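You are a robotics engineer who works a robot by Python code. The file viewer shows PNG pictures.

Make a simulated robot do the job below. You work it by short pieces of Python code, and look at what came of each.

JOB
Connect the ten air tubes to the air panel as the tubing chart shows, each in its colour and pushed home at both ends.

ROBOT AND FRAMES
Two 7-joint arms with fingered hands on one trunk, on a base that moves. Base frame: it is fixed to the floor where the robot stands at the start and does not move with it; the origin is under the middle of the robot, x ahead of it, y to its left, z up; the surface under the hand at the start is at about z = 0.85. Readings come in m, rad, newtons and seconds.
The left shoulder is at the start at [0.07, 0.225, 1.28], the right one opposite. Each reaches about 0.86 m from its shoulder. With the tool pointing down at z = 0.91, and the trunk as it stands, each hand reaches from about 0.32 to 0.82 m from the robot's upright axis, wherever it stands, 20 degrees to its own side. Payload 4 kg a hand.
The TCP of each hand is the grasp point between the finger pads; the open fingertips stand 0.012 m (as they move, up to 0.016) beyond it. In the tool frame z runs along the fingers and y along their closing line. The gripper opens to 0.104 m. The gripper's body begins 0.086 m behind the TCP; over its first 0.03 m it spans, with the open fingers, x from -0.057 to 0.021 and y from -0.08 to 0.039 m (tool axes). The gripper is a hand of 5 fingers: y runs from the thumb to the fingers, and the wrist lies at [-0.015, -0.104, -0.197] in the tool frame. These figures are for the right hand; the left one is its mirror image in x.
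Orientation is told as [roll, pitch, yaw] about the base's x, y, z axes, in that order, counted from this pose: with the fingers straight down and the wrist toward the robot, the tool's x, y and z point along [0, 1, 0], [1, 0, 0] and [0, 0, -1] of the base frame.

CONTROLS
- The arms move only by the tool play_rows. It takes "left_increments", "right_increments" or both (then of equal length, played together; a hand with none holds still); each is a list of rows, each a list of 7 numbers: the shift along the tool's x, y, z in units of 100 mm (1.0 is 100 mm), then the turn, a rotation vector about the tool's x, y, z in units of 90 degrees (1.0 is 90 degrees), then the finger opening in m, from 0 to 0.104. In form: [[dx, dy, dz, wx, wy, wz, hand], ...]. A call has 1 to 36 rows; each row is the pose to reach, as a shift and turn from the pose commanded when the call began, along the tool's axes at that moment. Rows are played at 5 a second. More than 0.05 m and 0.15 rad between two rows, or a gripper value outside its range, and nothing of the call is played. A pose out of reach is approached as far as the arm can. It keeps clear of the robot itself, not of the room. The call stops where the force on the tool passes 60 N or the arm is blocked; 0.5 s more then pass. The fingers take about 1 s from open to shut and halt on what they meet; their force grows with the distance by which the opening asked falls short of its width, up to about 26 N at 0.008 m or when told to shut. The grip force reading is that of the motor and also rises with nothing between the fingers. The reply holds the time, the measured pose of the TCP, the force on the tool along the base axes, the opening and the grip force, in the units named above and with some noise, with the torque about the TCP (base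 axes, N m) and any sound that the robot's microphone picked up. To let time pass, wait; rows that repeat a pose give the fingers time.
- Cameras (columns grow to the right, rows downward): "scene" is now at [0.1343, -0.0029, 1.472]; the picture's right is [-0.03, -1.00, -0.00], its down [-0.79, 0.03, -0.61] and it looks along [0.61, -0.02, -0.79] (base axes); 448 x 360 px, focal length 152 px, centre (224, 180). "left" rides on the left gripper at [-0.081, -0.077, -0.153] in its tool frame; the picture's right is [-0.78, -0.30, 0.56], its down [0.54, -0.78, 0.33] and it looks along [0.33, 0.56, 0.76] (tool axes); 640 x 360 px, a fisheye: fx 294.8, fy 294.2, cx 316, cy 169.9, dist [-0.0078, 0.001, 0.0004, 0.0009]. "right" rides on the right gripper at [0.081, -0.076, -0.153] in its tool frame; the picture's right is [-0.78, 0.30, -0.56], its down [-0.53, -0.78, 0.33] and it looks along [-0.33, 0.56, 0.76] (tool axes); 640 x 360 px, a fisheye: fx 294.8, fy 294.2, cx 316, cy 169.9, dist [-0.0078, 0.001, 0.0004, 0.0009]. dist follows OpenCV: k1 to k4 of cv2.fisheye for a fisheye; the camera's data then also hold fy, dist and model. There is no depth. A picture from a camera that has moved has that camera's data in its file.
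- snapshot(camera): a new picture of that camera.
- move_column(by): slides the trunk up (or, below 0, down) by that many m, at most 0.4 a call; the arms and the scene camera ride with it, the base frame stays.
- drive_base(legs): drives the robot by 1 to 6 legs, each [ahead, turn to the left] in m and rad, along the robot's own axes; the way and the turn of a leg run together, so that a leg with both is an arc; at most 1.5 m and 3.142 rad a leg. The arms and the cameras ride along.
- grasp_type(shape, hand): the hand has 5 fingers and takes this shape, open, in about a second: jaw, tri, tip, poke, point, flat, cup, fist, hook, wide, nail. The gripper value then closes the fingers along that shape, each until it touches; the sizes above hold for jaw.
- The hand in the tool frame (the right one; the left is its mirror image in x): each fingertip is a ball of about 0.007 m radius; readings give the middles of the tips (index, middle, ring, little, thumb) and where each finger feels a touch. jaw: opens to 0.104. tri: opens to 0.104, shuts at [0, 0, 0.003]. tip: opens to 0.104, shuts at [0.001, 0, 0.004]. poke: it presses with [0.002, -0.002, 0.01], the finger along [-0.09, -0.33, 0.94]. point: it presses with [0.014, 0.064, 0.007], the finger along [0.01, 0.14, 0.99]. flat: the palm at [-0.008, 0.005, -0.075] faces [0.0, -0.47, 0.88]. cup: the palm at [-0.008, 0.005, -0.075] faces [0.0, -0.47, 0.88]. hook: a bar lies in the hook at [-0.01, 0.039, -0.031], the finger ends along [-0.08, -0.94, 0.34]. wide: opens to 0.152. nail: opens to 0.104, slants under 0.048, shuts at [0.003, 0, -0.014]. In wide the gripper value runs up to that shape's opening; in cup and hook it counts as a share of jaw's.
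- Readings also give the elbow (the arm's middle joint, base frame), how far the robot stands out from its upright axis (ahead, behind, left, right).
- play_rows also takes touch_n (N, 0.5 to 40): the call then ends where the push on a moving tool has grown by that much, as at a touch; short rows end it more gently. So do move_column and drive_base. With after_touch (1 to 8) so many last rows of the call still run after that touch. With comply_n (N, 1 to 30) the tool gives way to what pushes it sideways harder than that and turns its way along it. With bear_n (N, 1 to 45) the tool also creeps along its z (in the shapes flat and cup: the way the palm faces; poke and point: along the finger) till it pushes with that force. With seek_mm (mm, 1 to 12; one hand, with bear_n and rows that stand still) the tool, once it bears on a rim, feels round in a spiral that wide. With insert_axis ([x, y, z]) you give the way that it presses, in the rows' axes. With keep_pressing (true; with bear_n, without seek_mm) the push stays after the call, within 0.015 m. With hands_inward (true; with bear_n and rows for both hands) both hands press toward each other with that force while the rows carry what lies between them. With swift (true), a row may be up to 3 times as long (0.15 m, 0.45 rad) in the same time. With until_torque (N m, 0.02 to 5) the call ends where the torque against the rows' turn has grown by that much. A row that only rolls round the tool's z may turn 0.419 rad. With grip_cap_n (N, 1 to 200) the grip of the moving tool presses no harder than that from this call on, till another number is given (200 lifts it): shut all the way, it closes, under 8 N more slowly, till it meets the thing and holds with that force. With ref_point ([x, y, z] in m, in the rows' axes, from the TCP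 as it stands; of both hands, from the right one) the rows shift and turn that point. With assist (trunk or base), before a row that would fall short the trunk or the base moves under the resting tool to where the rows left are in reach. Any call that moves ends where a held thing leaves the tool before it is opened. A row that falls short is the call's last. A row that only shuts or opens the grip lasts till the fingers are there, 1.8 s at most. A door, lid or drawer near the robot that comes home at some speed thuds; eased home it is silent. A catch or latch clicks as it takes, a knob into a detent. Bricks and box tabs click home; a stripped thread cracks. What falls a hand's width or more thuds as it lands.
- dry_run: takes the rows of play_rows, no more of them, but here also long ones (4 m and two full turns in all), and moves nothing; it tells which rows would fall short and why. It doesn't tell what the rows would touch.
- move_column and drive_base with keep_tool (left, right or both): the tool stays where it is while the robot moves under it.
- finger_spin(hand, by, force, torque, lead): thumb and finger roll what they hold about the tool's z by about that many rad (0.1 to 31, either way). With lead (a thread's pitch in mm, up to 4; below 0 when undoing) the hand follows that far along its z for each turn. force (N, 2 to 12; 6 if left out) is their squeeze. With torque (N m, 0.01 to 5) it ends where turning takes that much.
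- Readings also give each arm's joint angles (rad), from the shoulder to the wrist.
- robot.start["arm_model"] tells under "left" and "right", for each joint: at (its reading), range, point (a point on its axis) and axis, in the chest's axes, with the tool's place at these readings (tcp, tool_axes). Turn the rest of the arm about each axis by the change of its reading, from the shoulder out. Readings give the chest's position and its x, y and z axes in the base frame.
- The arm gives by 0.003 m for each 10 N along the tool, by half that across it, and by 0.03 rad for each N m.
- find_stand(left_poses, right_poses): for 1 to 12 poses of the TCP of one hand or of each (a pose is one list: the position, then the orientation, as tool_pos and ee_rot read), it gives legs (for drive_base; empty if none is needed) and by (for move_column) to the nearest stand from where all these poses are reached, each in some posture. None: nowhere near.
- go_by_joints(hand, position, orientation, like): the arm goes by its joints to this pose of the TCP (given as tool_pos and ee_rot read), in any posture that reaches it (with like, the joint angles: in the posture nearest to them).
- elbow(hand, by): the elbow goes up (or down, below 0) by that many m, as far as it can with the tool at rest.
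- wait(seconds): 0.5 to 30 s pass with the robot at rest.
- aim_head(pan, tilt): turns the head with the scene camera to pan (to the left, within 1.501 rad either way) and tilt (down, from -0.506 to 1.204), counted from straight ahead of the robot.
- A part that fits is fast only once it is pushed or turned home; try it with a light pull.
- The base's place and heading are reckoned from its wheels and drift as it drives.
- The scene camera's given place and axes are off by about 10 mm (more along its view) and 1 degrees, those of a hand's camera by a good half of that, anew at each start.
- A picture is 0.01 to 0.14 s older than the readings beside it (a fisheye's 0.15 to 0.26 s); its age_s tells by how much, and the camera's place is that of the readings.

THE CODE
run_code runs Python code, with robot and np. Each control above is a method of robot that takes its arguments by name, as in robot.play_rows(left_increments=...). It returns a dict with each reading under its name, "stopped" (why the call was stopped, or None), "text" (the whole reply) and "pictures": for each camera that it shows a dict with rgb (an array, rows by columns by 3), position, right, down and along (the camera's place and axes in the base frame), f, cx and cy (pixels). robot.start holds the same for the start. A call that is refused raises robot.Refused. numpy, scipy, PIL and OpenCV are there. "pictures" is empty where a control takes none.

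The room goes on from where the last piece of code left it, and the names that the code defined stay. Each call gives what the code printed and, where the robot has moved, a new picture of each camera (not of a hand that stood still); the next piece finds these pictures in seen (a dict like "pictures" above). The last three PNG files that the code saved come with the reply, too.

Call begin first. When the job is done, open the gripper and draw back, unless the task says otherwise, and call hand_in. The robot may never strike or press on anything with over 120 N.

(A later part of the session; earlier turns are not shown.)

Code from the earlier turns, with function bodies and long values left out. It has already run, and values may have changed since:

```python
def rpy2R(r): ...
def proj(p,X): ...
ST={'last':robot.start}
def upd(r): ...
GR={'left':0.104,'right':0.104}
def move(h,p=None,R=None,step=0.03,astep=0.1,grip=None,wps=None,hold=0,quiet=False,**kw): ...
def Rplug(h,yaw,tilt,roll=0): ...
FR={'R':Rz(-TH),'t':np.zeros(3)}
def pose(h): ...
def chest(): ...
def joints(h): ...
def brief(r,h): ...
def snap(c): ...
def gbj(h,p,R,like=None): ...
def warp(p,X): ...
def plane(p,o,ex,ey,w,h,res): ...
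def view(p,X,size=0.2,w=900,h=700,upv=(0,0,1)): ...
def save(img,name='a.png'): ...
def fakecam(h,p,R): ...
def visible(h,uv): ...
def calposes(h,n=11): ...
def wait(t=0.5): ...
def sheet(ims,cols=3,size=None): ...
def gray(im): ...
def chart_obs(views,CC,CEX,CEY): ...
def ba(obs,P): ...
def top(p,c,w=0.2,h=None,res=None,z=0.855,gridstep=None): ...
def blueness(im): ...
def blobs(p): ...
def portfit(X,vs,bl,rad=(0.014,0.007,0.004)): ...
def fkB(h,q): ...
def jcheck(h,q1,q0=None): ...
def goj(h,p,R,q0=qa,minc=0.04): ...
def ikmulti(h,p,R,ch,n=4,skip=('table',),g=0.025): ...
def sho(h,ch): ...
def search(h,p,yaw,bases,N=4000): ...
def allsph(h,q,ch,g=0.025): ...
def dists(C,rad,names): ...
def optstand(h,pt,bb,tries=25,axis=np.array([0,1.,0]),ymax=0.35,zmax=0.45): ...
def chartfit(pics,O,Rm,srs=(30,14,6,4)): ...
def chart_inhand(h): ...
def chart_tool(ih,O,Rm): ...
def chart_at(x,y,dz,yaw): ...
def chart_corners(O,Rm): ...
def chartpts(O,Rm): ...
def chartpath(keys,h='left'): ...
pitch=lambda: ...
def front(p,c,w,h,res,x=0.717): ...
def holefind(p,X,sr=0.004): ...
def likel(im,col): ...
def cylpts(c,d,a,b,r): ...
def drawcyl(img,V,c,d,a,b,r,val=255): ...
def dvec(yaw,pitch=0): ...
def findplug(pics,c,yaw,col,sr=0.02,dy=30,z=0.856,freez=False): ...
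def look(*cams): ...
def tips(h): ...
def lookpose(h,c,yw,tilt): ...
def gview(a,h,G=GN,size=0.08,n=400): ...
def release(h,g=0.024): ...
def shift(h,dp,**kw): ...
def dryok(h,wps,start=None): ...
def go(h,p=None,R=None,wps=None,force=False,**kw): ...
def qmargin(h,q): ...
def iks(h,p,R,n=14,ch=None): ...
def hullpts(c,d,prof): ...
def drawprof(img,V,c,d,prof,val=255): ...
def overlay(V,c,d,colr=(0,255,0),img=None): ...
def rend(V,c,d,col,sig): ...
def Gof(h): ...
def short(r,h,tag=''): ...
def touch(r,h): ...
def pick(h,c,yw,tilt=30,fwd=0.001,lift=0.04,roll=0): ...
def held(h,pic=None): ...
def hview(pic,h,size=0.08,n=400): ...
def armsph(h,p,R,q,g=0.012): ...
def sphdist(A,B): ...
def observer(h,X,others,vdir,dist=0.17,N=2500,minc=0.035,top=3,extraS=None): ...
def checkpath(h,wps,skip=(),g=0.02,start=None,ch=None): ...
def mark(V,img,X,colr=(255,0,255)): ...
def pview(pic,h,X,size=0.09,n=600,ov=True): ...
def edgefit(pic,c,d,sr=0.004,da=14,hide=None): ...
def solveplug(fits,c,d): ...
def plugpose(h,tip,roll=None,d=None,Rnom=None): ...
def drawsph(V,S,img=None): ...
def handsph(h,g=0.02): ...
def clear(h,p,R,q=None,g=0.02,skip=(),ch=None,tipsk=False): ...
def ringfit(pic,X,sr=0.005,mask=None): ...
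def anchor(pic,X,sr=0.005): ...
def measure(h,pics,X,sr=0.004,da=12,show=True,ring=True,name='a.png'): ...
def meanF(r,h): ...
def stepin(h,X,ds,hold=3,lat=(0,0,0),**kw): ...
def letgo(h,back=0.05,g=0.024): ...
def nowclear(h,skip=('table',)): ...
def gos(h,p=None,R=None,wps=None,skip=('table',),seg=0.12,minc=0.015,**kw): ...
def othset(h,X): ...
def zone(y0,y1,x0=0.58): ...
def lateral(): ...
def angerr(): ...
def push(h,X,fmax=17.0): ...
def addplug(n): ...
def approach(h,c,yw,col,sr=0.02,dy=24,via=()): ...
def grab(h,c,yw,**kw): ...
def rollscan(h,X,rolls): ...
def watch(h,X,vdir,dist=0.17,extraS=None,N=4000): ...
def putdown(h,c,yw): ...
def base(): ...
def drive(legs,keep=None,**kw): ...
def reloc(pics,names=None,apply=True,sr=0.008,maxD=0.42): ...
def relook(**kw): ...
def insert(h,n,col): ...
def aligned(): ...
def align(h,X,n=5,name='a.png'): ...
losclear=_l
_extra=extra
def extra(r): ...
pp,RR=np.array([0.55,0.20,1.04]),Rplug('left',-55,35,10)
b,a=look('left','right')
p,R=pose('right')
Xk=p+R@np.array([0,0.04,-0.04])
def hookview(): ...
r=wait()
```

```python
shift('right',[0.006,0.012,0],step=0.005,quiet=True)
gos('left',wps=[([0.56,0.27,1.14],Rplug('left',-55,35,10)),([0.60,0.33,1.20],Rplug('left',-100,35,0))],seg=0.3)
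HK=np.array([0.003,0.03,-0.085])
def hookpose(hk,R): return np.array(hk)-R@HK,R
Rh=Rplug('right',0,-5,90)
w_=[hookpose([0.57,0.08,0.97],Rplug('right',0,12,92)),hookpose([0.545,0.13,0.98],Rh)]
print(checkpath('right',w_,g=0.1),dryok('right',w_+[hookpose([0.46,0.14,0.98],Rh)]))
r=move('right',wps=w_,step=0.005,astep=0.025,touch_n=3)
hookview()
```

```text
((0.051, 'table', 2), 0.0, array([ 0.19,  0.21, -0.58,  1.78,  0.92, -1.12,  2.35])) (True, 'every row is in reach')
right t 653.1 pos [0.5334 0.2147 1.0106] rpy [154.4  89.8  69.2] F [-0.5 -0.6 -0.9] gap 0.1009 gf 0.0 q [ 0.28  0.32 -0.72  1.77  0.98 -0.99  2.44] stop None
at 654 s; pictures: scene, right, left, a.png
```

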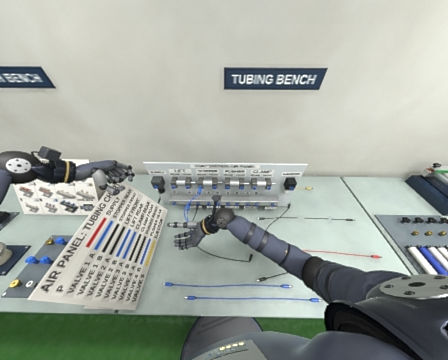

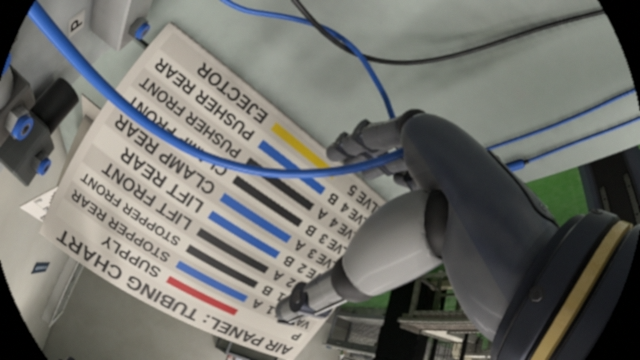

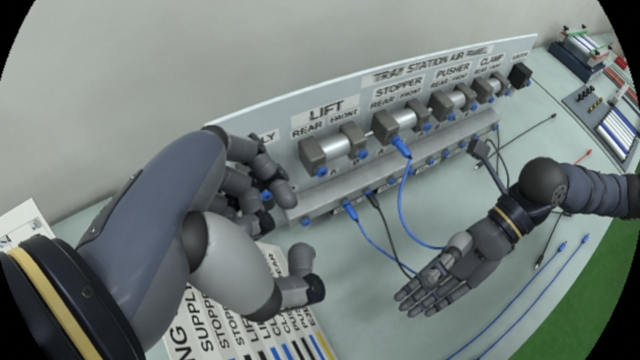

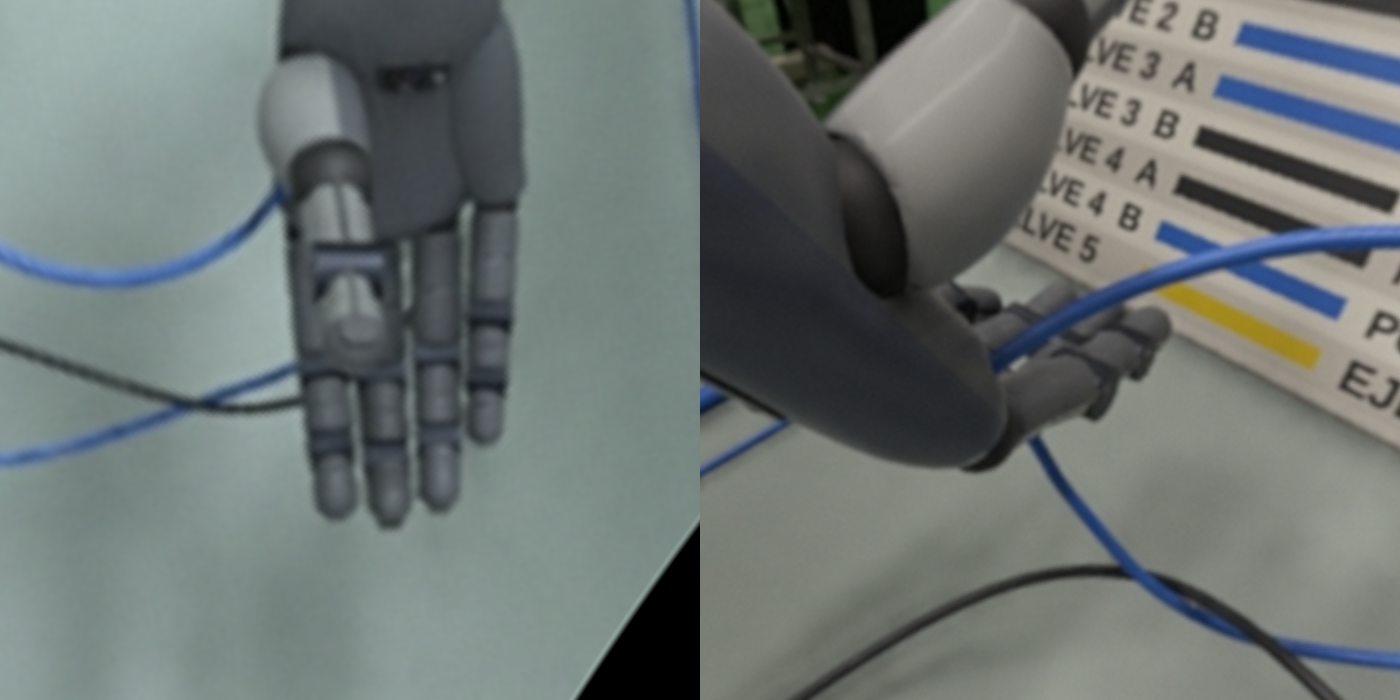

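```python
p,R=pose('right'); Xk=p+R@HK
_l=losclear; losclear=lambda *a,**k:1
ob=observer('left',Xk,[armsph('right',p,R,joints('right'),0.1)],[0.35,0.85,0.4],0.17,N=8000,top=4,minc=0.03,extraS=zone(0.10,0.2)); losclear=_l
for o in ob: print(checkpath('left',[o[:2]]),dryok('left',[o[:2]]))
```

```text
obs 1.42 [0.4507 0.2362 0.9344] [0.35 0.83 0.44] 0.158 [ 1.03  0.61 -1.56  1.5   1.53 -1.51  1.78] 0.03
obs 1.46 [0.42   0.1924 1.015 ] [0.33 0.85 0.41] 0.153 [ 1.05  0.57 -1.55  1.38  2.05 -1.72  1.81] 0.031
obs 1.61 [0.4569 0.2068 0.9632] [0.43 0.76 0.49] 0.161 [ 1.04  0.57 -1.53  1.42  1.73 -1.53  1.66] 0.03
obs 1.7 [0.4393 0.2198 0.9994] [0.36 0.87 0.35] 0.184 [ 1.09  0.57 -1.57  1.35  1.95 -1.73  1.92] 0.034
((0.026, 'chart15', 23), 0.0, array([ 0.99,  0.61, -1.49,  1.5 ,  1.49, -1.54,  1.78])) (True, 'every row is in reach')
((0.027, 'other', 0), 0.0, array([ 1.03,  0.57, -1.52,  1.38,  2.03, -1.74,  1.81])) (True, 'every row is in reach')
((0.02, 'other', 0), 0.0, array([ 1.  ,  0.57, -1.47,  1.42,  1.69, -1.56,  1.67])) (True, 'every row is in reach')
((0.029, 'other', 0), 0.0, array([ 1.07,  0.57, -1.54,  1.35,  1.93, -1.74,  1.92])) (True, 'every row is in reach')
at 654 s; pictures: scene
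```

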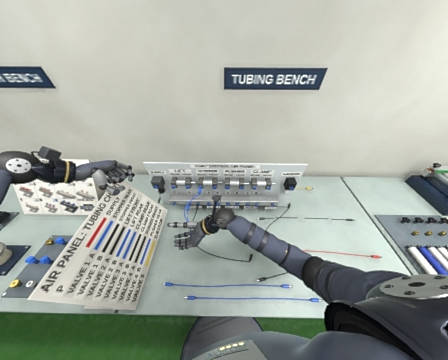

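```python
r=shift('right',[-0.10,0.0,0.0],step=0.004,touch_n=3); r=wait(); print(meanF(r,'right'),FR['R']@np.array(r['right_ft_torque']))
hookview()
```

```text
right t 656.1 pos [0.5028 0.2159 1.0111] rpy [115.1  89.6  30.4] F [1.6 0.9 0. ] gap 0.1007 gf 0.2 q [ 0.22  0.34 -0.76  1.85  0.91 -0.98  2.5 ] stop stopped in row 10 (right hand): the force on the tool changed by as much as was asked; the commanded pose now lies on the row's line, as far along as the tool got 
[ 1.5794  0.0982 -0.69  ] [ 0.0292 -0.0987  0.06  ]
at 657 s; pictures: scene, right, a.png
```

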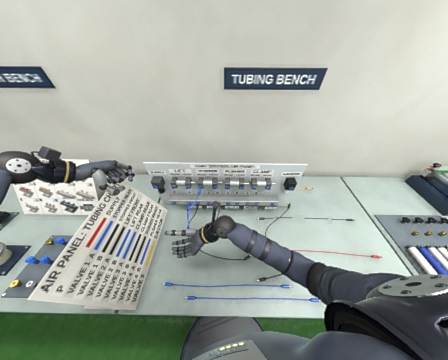

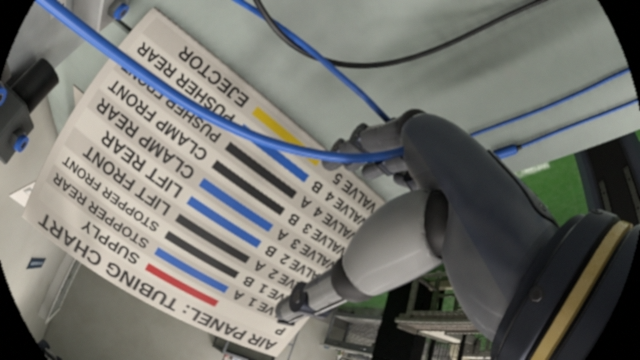

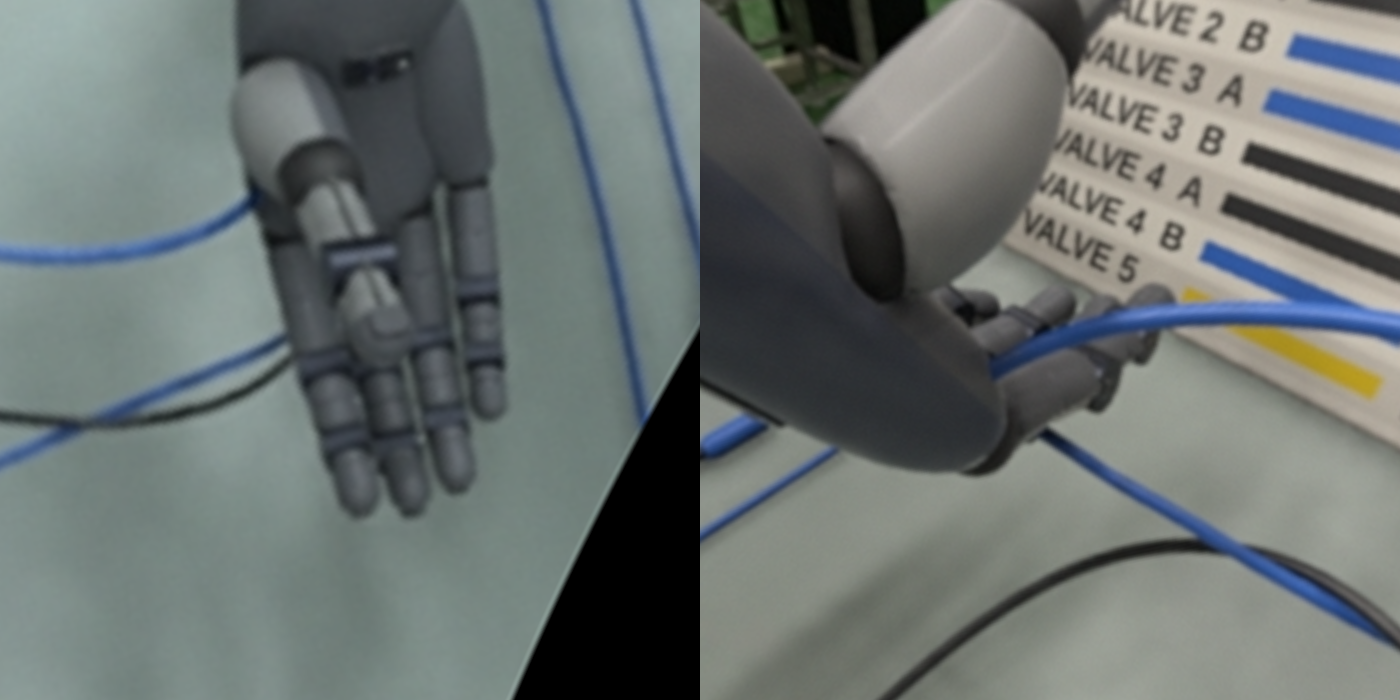

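```python
shift('right',[0.02,-0.01,0.0],step=0.005,quiet=True)
r=upd(robot.grasp_type(shape='flat',hand='right')); brief(r,'right'); print(r['right_fingertips'])
hookview()
```

```text
right t 659.4 pos [0.5235 0.2046 1.0113] rpy [121.1  89.8  36.1] F [ 0.9  0.5 -0.7] gap 0.0961 gf 0.0 q [ 0.25  0.36 -0.73  1.82  0.98 -0.98  2.45] stop None 
[[0.0115, 0.0927, -0.0195], [-0.0098, 0.1009, -0.0136], [-0.0328, 0.0921, -0.0173], [-0.0542, 0.0733, -0.0322], [0.0516, 0.0509, -0.0453]]
at 660 s; pictures: scene, right, a.png
```

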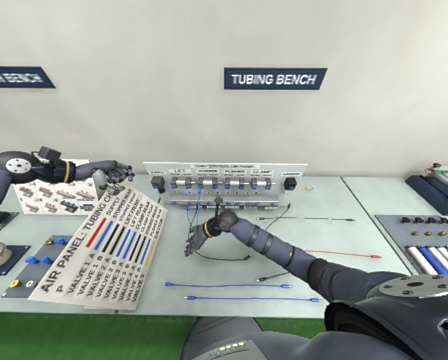

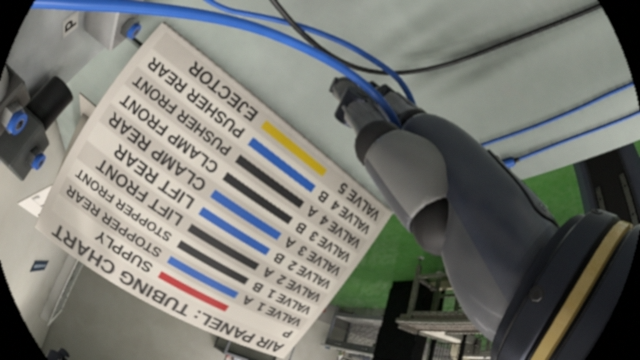

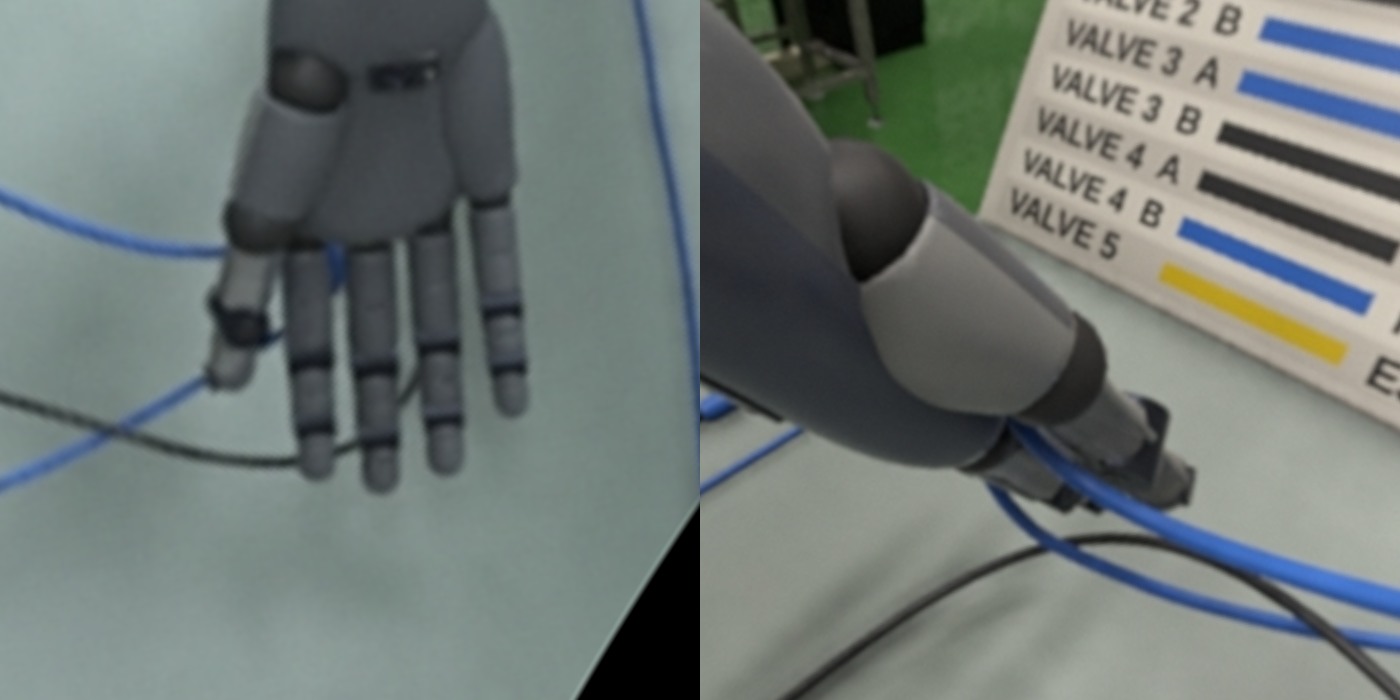

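```python
gos('left',[0.56,0.44,1.27],Rplug('left',-100,35,0),seg=0.3)
Rh=Rplug('right',0,14,49); print(Rh@np.array([0,0.76,0.65]))
w_=[hookpose([0.56,0.14,1.03],Rplug('right',0,5,72)),hookpose([0.59,0.15,1.11],Rh)]
print(checkpath('right',w_+[hookpose([0.59,0.15,1.3],Rh)],g=0.1),dryok('right',w_+[hookpose([0.59,0.15,1.3],Rh)]))
r=move('right',wps=w_,step=0.006,astep=0.03,touch_n=3)
hookview()
```

```text
[ 0.1572 -0.0226 -0.9874]
((0.074, 'p_stopR', 3), 0.1185, array([ 1.13, -0.09, -0.71,  1.67,  0.72, -1.96,  2.95])) (False, 'right hand would fall short: row 9, 10, 11, 12 (row 9: joint 6, 7 at its end (1 is at the shoulder); short by 0.011 m and 0.0 rad; another posture of the arm reaches the last pose; with assist the robot looks for a place from which the rows are in reach)')
right t 667.5 pos [0.604  0.2332 1.0707] rpy [ 12.8  52.4 -89.6] F [-0.3  0.8 -1.2] gap 0.0003 gf 0.0 q [ 0.68  0.02 -0.81  1.67  0.46 -1.8   2.99] stop stopped in row 28 (right hand): the force on the tool changed by as much as was asked; the commanded pose now lies on the row's line, as far along as the tool got
at 668 s; pictures: scene, right, left, a.png
```

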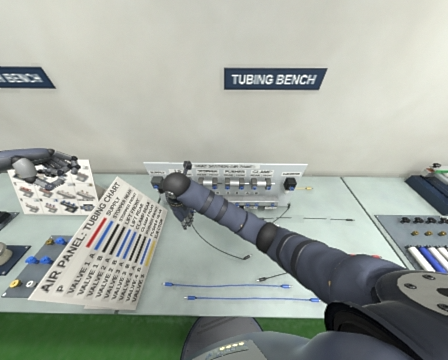

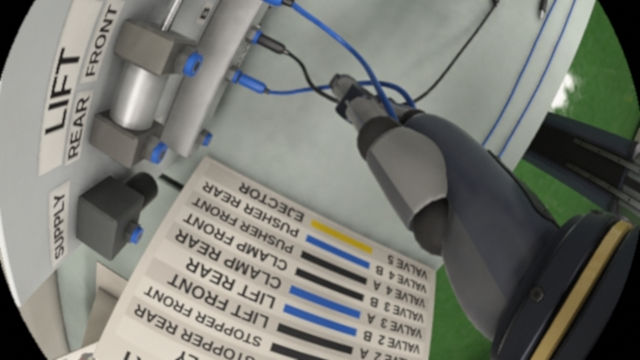

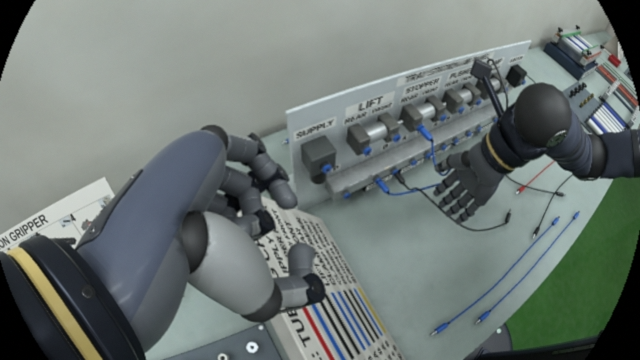

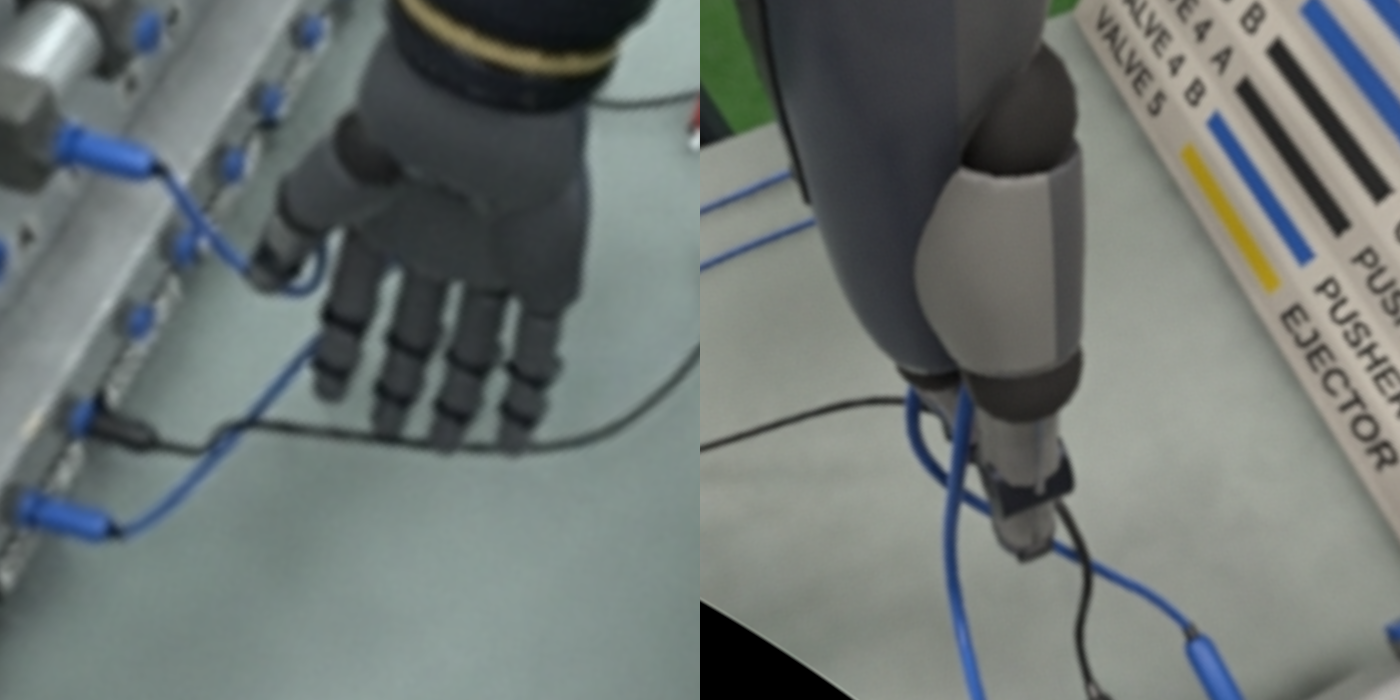

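```python
print(meanF(wait(),'right'))
p,R=pose('right'); print(dryok('right',[(p+[-0.01,-0.02,0.06],R)]))
r=shift('right',[-0.01,-0.02,0.06],step=0.003,touch_n=8); r=wait(1); print(meanF(r,'right'),FR['R']@np.array(r['right_ft_torque'])); r=wait(3); print(meanF(r,'right'),touch(r,'right'))
hookview()
```

```text
[ 1.1143  1.4111 -2.16  ]
(True, 'every row is in reach')
right t 671.3 pos [0.6037 0.2341 1.0807] rpy [ 12.9  54.  -88.6] F [ 3.   3.2 -6.1] gap 0.0958 gf 0.1 q [ 0.68  0.03 -0.79  1.7   0.48 -1.8   2.97] stop stopped in row 7 (right hand): the force on the tool changed by as much as was asked; the commanded pose now lies on the row's line, as far along as the tool got 
[ 3.1851  2.7931 -6.29  ] [ 0.551  -0.0103  0.3   ]
[ 4.0038  3.6144 -6.7   ] None
at 676 s; pictures: scene, right, a.png
```

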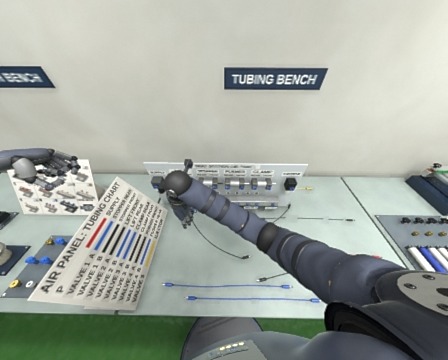

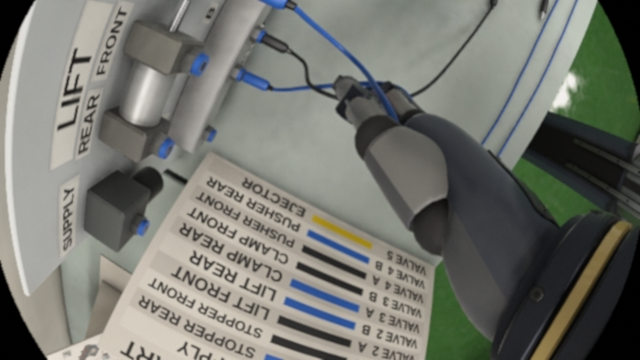

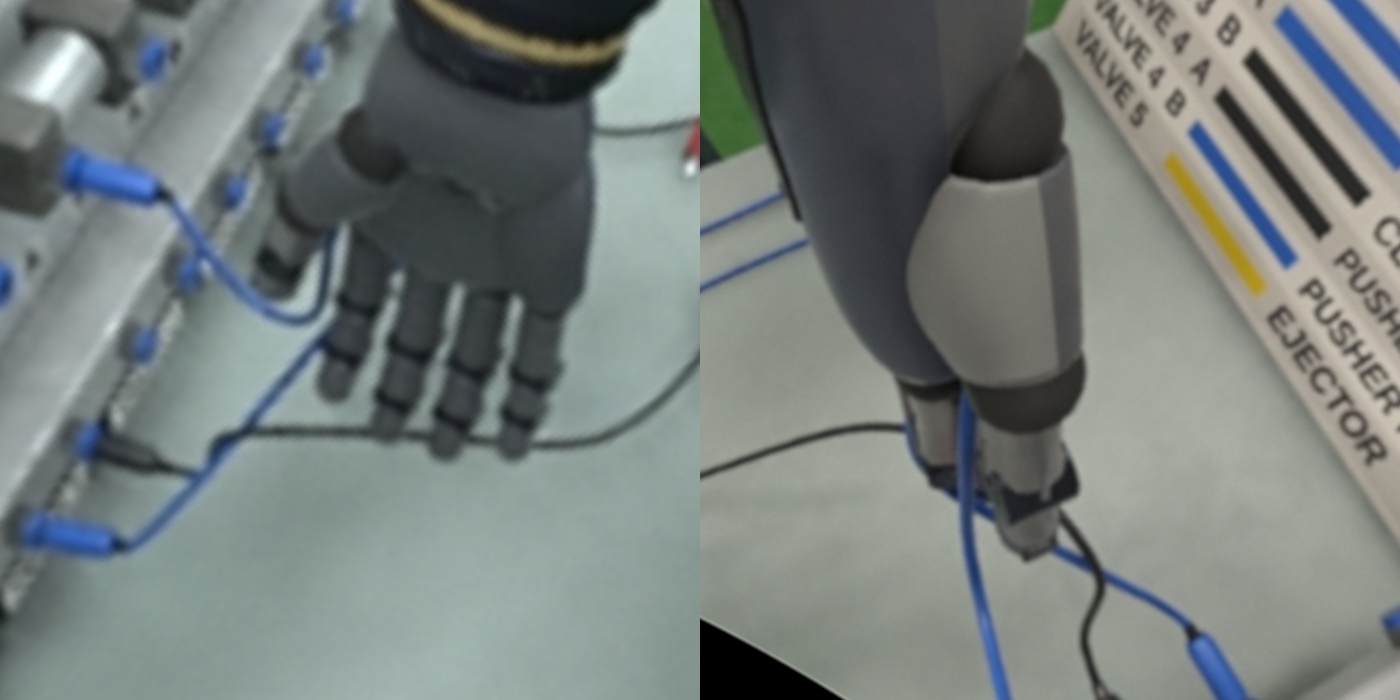

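```python
r=move('right',wps=[hookpose([0.585,0.13,1.06],Rplug('right',0,10,62)),hookpose([0.57,0.10,1.0],Rplug('right',0,5,85))],step=0.008,astep=0.04); print(meanF(wait(),'right'))
r=upd(robot.grasp_type(shape='jaw',hand='right'))
Rh=Rplug('right',40,0,90); w_=[hookpose([0.54,0.15,0.975],Rh)]
print(checkpath('right',w_+[hookpose([0.46,0.17,0.96],Rh)],g=0.1),dryok('right',w_+[hookpose([0.46,0.17,0.96],Rh)]))
r=move('right',wps=w_,step=0.006,astep=0.03,touch_n=4)
hookview()
```

```text
right t 679.7 pos [0.571  0.1808 1.0267] rpy [  3.   83.5 -92.6] F [ 0.7  0.1 -0.2] gap 0.0961 gf 0.1 q [ 0.2   0.26 -0.54  1.89  0.74 -1.21  2.61] stop None 
[-0.3826  0.2596  0.14  ]
((0.011, 'p_stopR', 20), 0.0, array([ 0.39,  0.25, -0.92,  1.63,  1.29, -1.22,  1.98])) (True, 'every row is in reach')
right t 687.1 pos [0.4822 0.2132 1.0055] rpy [-172.8   89.8  137.3] F [-0.1 -0.1  0.9] gap 0.1015 gf 0.1 q [ 0.43  0.2  -0.69  1.49  1.31 -1.44  1.84] stop None
at 688 s; pictures: scene, right, a.png
```

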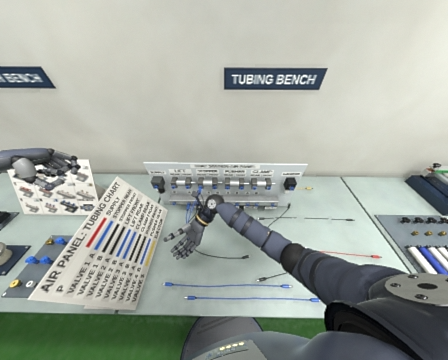

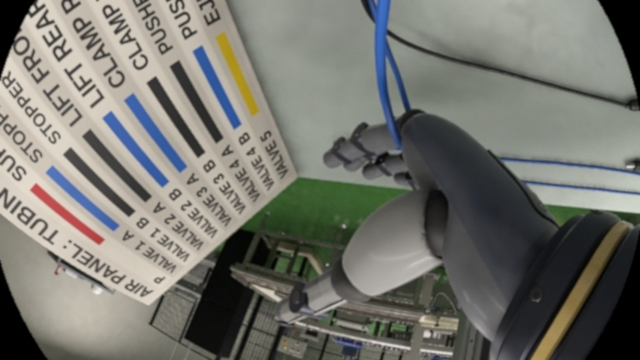

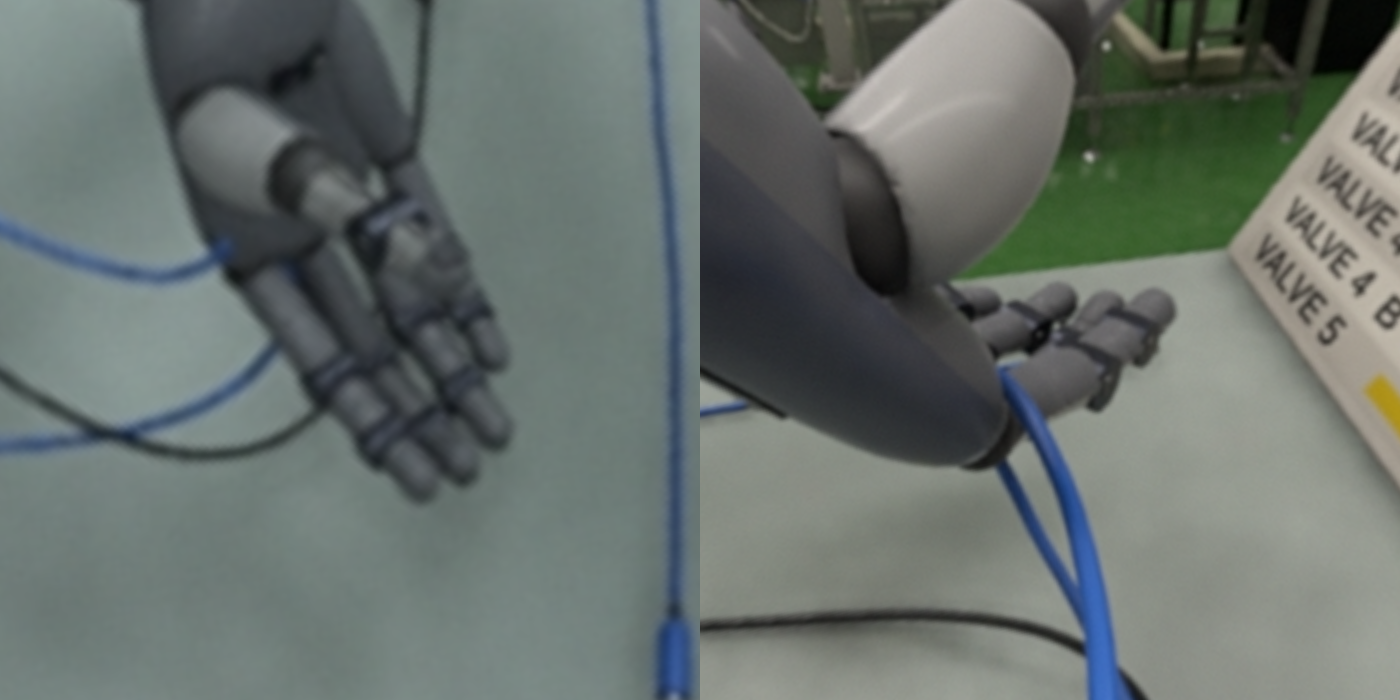

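```python
r=move('right',*hookpose([0.46,0.17,0.96],Rh),step=0.003,touch_n=6); r=wait(2); print(meanF(r,'right'),FR['R']@np.array(r['right_ft_torque']))
hookview()
```

```text
right t 691.3 pos [0.4464 0.2218 0.9978] rpy [62.7 89.8 13.1] F [ 3.2 -0.8  0.5] gap 0.1005 gf 0.0 q [ 0.37  0.19 -0.73  1.56  1.25 -1.4   1.88] stop stopped in row 16 (right hand): the force on the tool changed by as much as was asked; the commanded pose now lies on the row's line, as far along as the tool got 
[ 3.0135 -0.7753  0.84  ] [-0.0315 -0.0954  0.1   ]
at 694 s; pictures: scene, right, a.png
```

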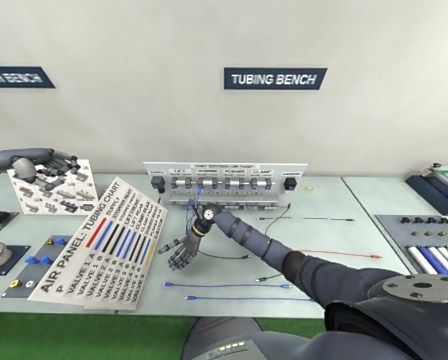

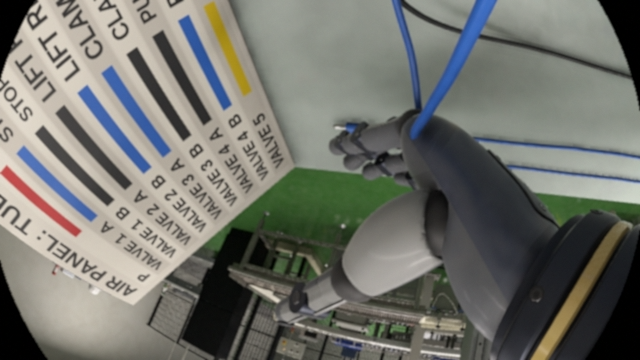

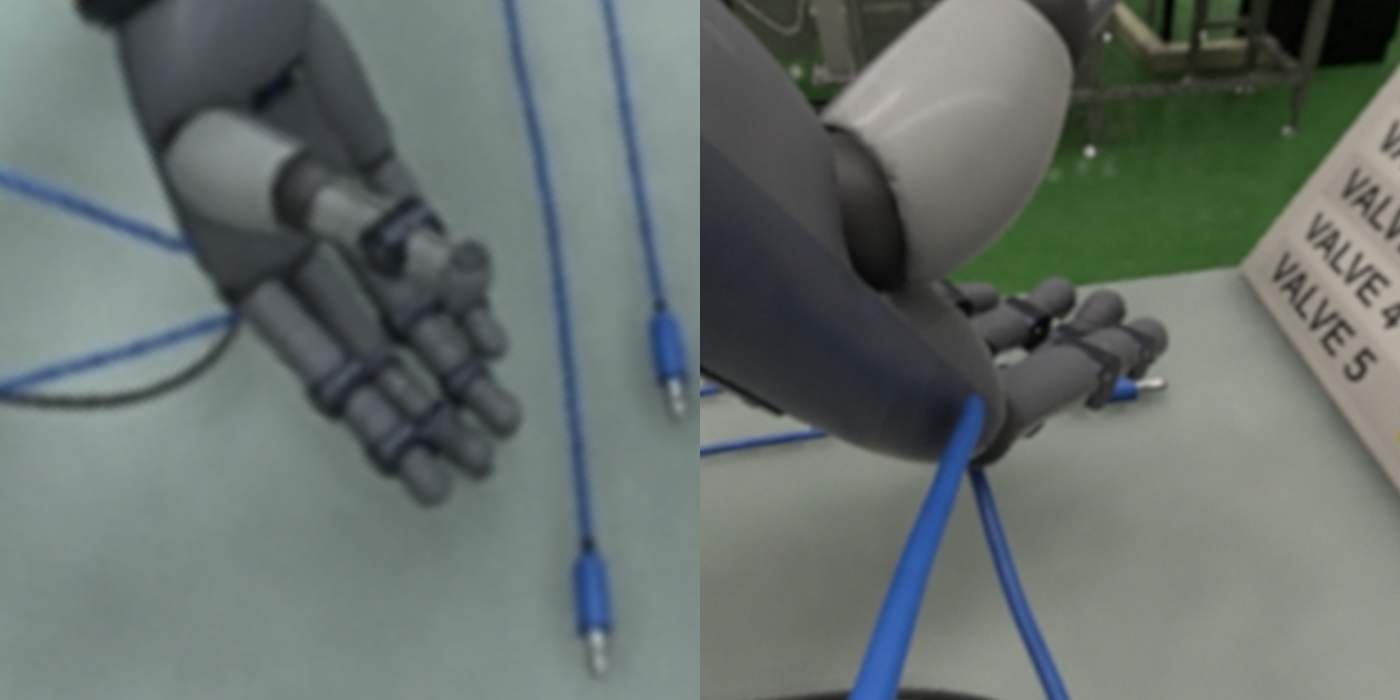

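```python
shift('right',[0.03,0,0.01],step=0.006,quiet=True)
Rh=rpy2R([0,np.radians(25),np.radians(-20)])
w_=[hookpose([0.55,0.15,1.0],Rplug('right',55,0,55)),hookpose([0.55,0.16,0.99],Rh)]
print(checkpath('right',w_+[hookpose([0.46,0.17,0.98],Rh)],g=0.1),dryok('right',w_+[hookpose([0.46,0.17,0.98],Rh)]))
r=move('right',wps=w_,step=0.008,astep=0.045,touch_n=4)
hookview()
```

```text
((0.037, 'p_stopR', 20), 0.0, array([ 0.72,  0.05, -1.51,  1.67,  0.56, -1.77,  2.2 ])) (True, 'every row is in reach')
right t 701.6 pos [0.4914 0.1785 0.9264] rpy [ -0.1  24.8 -20. ] F [-0.6  0.   0.5] gap 0.1012 gf 0.0 q [ 0.79  0.12 -1.37  1.58  0.6  -1.72  1.99] stop None
at 702 s; pictures: scene, right, a.png
```

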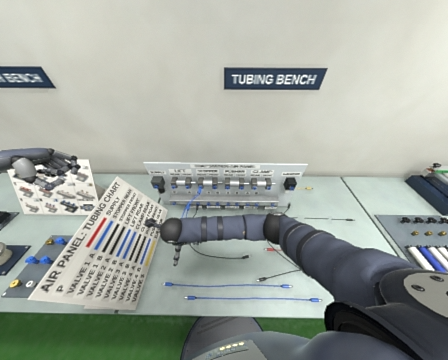

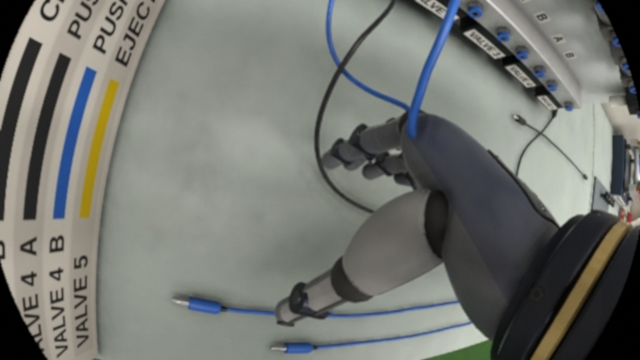

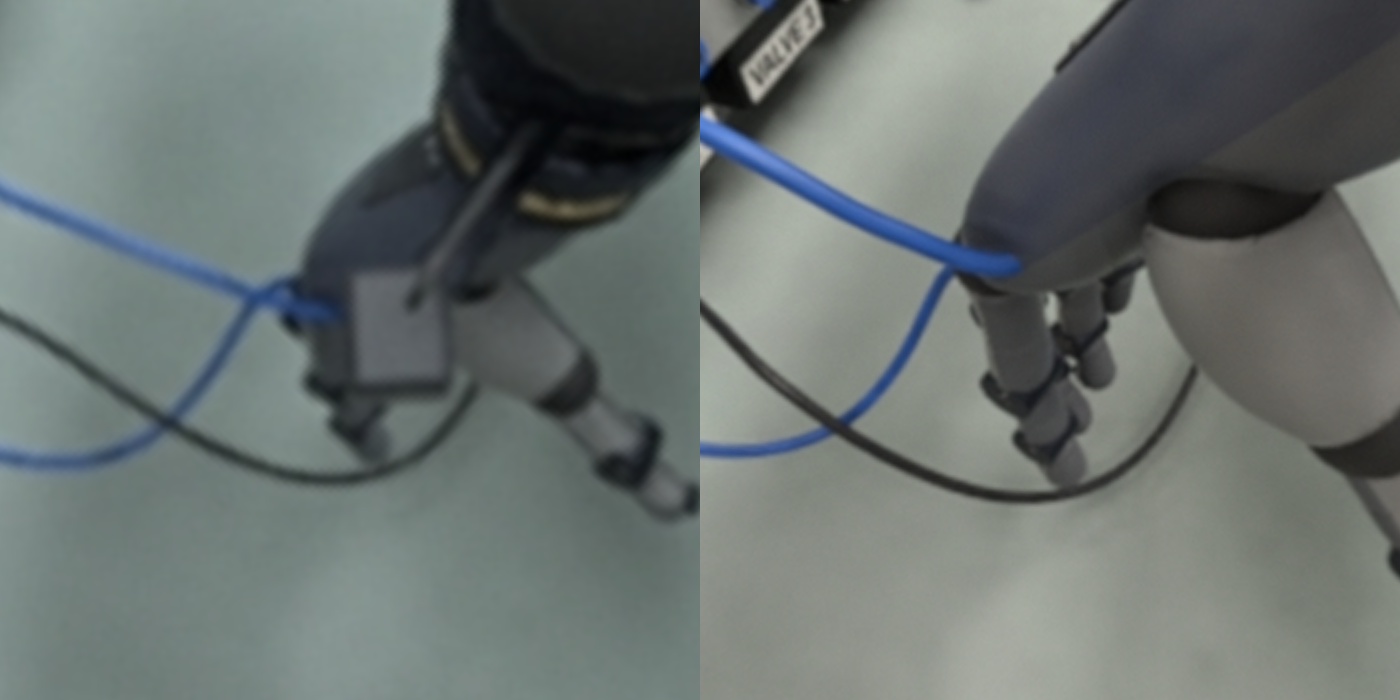

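```python
r=move('right',*hookpose([0.46,0.17,0.98],Rh),step=0.003,touch_n=8); r=wait(2); print(meanF(r,'right'),FR['R']@np.array(r['right_ft_torque']))
def hookview(sz=0.12):
    b,a=look('left','right'); p,R=pose('right'); Xk=p+R@np.array([0.005,0.03,-0.075])
    save(sheet([view(b,Xk,0.16,700,700),view(a,Xk,sz,700,700)],2)); return b,a
b,a=hookview()
```

```text
right t 706.6 pos [0.4408 0.1833 0.9227] rpy [ -0.2  25.1 -20.2] F [ 3.8 -0.4  1.9] gap 0.1012 gf 0.2 q [ 0.73  0.09 -1.42  1.64  0.56 -1.77  2.09] stop stopped in row 20 (right hand): the force on the tool changed by as much as was asked; the commanded pose now lies on the row's line, as far along as the tool got 
[ 4.1652 -0.9402  1.25  ] [0.0404 0.2267 0.01  ]
at 709 s; pictures: scene, right, a.png
```

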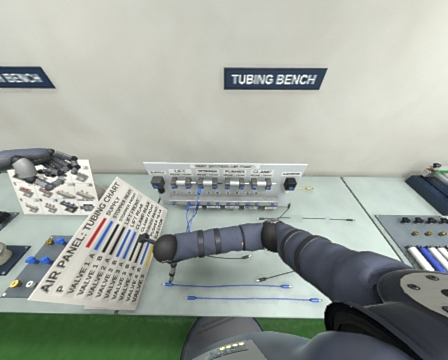

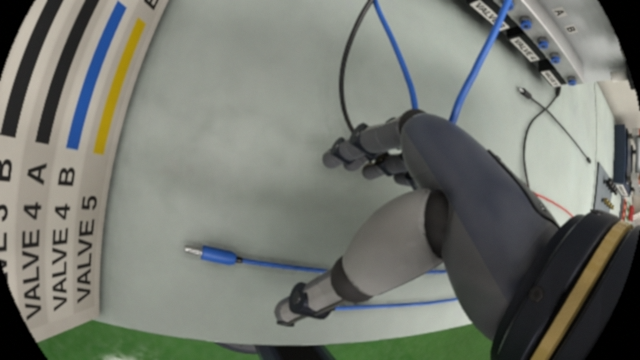

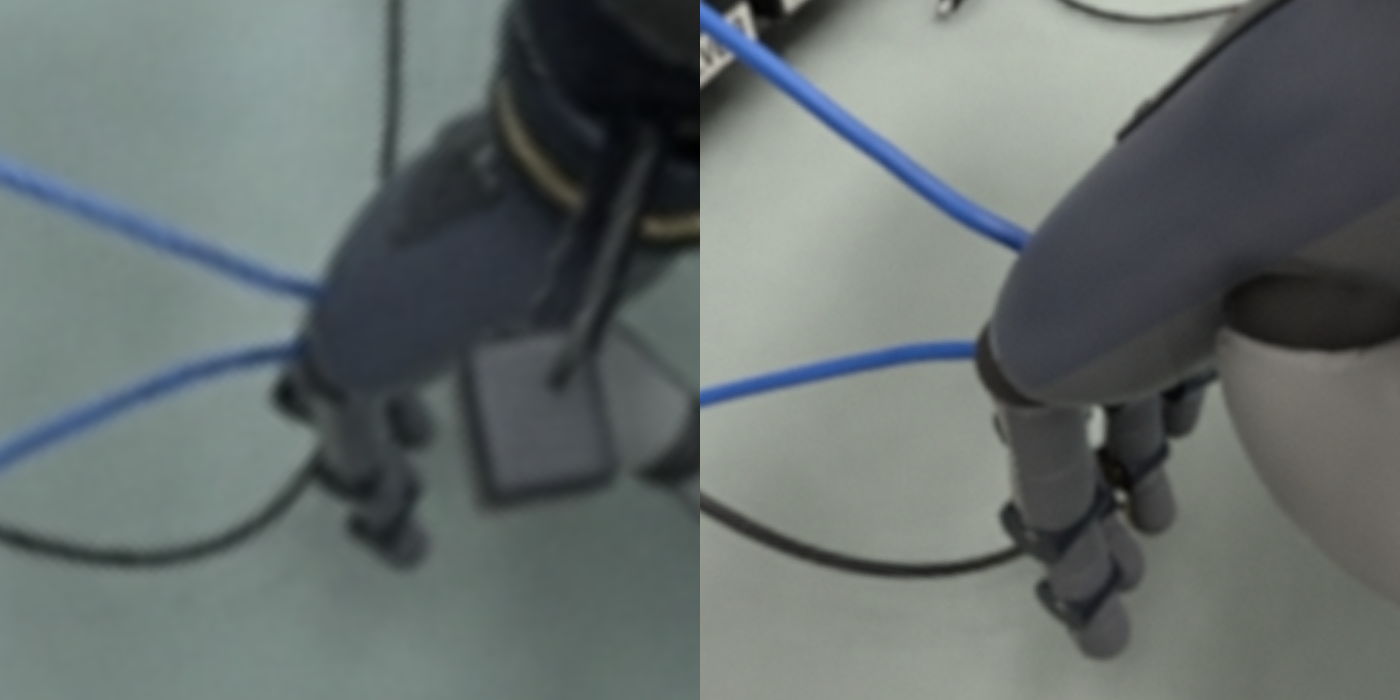

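```python
def tension(F=7,dirn=(-1,0,0),maxd=0.04):
    for i in range(int(maxd/0.002)):
        f=meanF(ST['last'],'right')
        if np.linalg.norm(f)>F: break
        shift('right',np.array(dirn)*0.002,step=0.002,hold=2,quiet=True)
    return f,i
wait()
for sh in ('point','jaw','cup','point','jaw'):
    f,i=tension(6); print('tension',np.round(f,1),'steps',i,pose('right')[0])
    if np.linalg.norm(f)<2: break
    r=upd(robot.grasp_type(shape=sh,hand='right')); r=wait(); print(sh,np.round(meanF(r,'right'),1),r['stopped'],np.array(r['right_fingertips'])[:2].tolist())
b,a=hookview()
```

```text
tension [ 6.7 -1.4  2.1] steps 2 [0.4388 0.1852 0.9213]
point [ 7.1 -1.5  2. ] None [[0.0144, 0.0585, 0.0017], [-0.0099, -0.0049, -0.0634]]
tension [ 7.1 -1.5  2. ] steps 0 [0.4388 0.1852 0.9212]
jaw [ 6.2 -1.7  1.8] None [[0.0051, 0.0588, 0.0033], [-0.0108, 0.0674, 0.0021]]
tension [ 6.2 -1.7  1.8] steps 0 [0.4388 0.1852 0.9212]
cup [ 6.6 -0.9  2.7] None [[0.0188, 0.1003, -0.0299], [-0.0095, 0.11, -0.0243]]
tension [ 6.6 -0.9  2.7] steps 0 [0.4388 0.1852 0.9213]
point [ 6.9 -1.1  1.9] None [[0.0141, 0.0604, 0.0011], [-0.0092, -0.0054, -0.063]]
tension [ 6.9 -1.1  1.9] steps 0 [0.4388 0.1852 0.9212]
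jaw [ 6.4 -1.6  2. ] None [[0.0061, 0.0578, 0.003], [-0.011, 0.0691, 0.0022]]
at 721 s; pictures: scene, right, a.png
```

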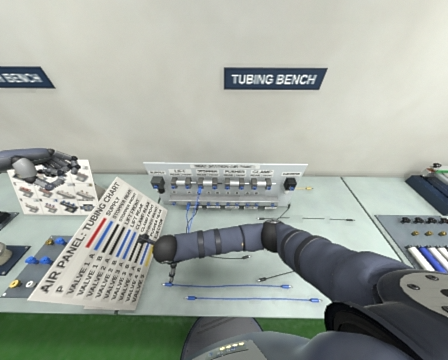

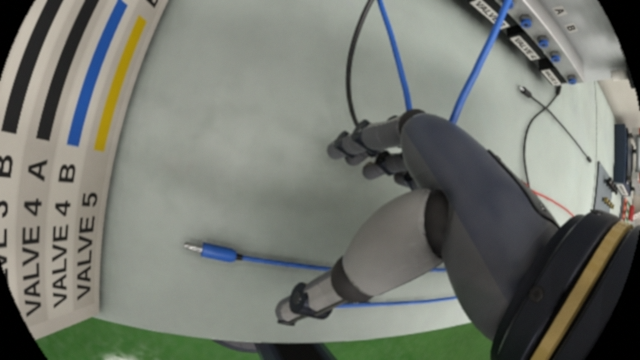

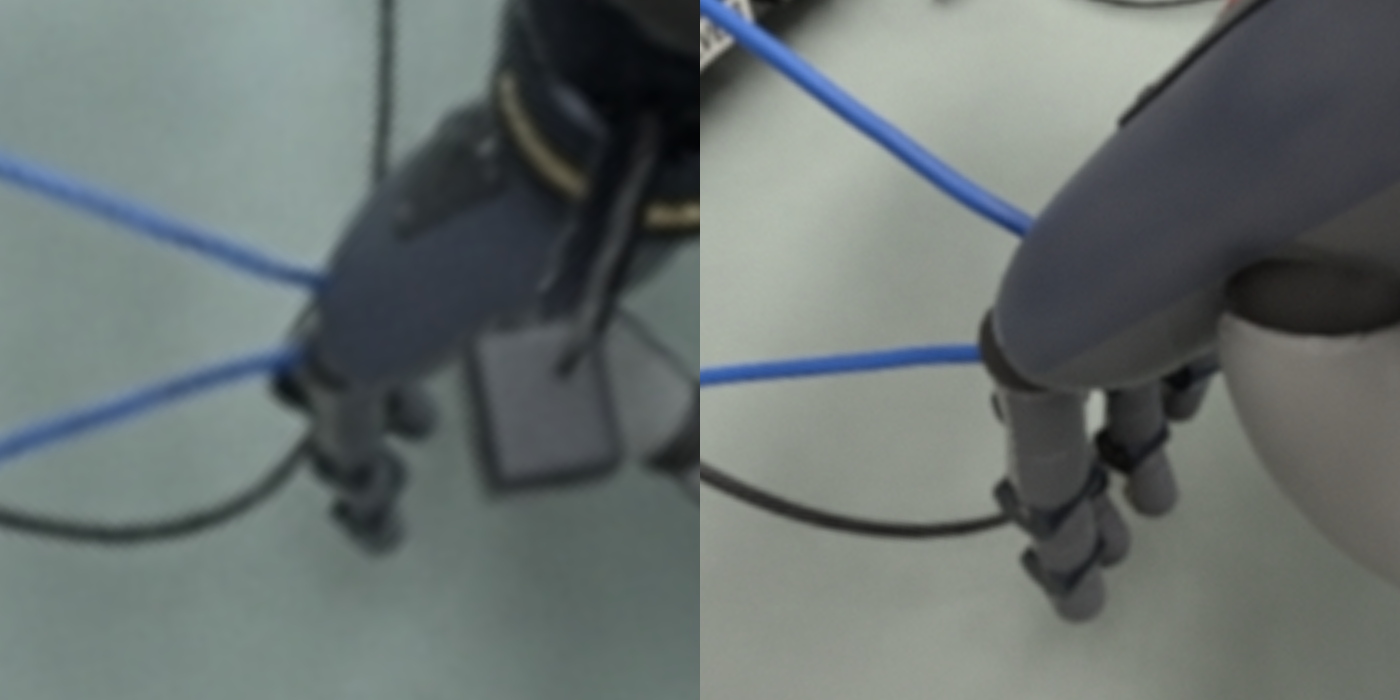

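```python
shift('right',[0.006,0,0],step=0.003,quiet=True); print(meanF(wait(),'right'))
p,R=pose('right'); Xk=p+R@np.array([-0.01,0.04,-0.08]); print(Xk)
_l=losclear; losclear=lambda *a,**k:1
P_=np.array([Xk+(e-Xk)*t for e in (np.array([0.684,0.127,1.06]),np.array([0.685,0.199,0.93])) for t in np.linspace(0,1,10)])
ob=observer('left',Xk,[armsph('right',p,R,joints('right'),0.1)],[0.75,0.35,0.55],0.2,N=12000,top=4,minc=0.025,extraS=(P_,np.full(20,0.02))); losclear=_l
for o in ob: print(checkpath('left',[o[:2]]),dryok('left',[o[:2]]))
```

```text
[ 2.7686 -0.4952  0.99  ]
[0.5045 0.1516 0.9771]
obs 1.31 [0.496  0.2548 0.9728] [0.76 0.35 0.55] 0.188 [ 1.14  0.37 -1.57  1.11  1.58 -1.73  1.06] 0.034
obs 1.37 [0.5939 0.2515 0.9221] [0.65 0.38 0.66] 0.196 [ 1.02  0.39 -1.36  1.05  1.41 -1.22  0.39] 0.026
obs 1.39 [0.5111 0.2239 0.9481] [0.69 0.42 0.59] 0.191 [ 0.99  0.31 -1.37  0.85  1.73 -1.61  0.37] 0.029
obs 1.39 [0.5421 0.22   0.9446] [0.75 0.3  0.59] 0.202 [ 1.06  0.4  -1.45  1.15  1.51 -1.44  1.01] 0.029
((0.033, 'chart13', 7), 0.0, array([ 1.14,  0.37, -1.56,  1.11,  1.57, -1.74,  1.06])) (True, 'every row is in reach')
((0.026, 'chart11', 7), 0.0, array([ 0.98,  0.38, -1.29,  1.05,  1.35, -1.25,  0.38])) (True, 'every row is in reach')
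((0.028, 'other', 0), 0.0, array([ 0.98,  0.3 , -1.33,  0.85,  1.7 , -1.63,  0.38])) (True, 'every row is in reach')
((0.027, 'other', 0), 0.0, array([ 1.03,  0.39, -1.4 ,  1.15,  1.47, -1.47,  1.01])) (True, 'every row is in reach')
at 723 s; pictures: scene, right
```

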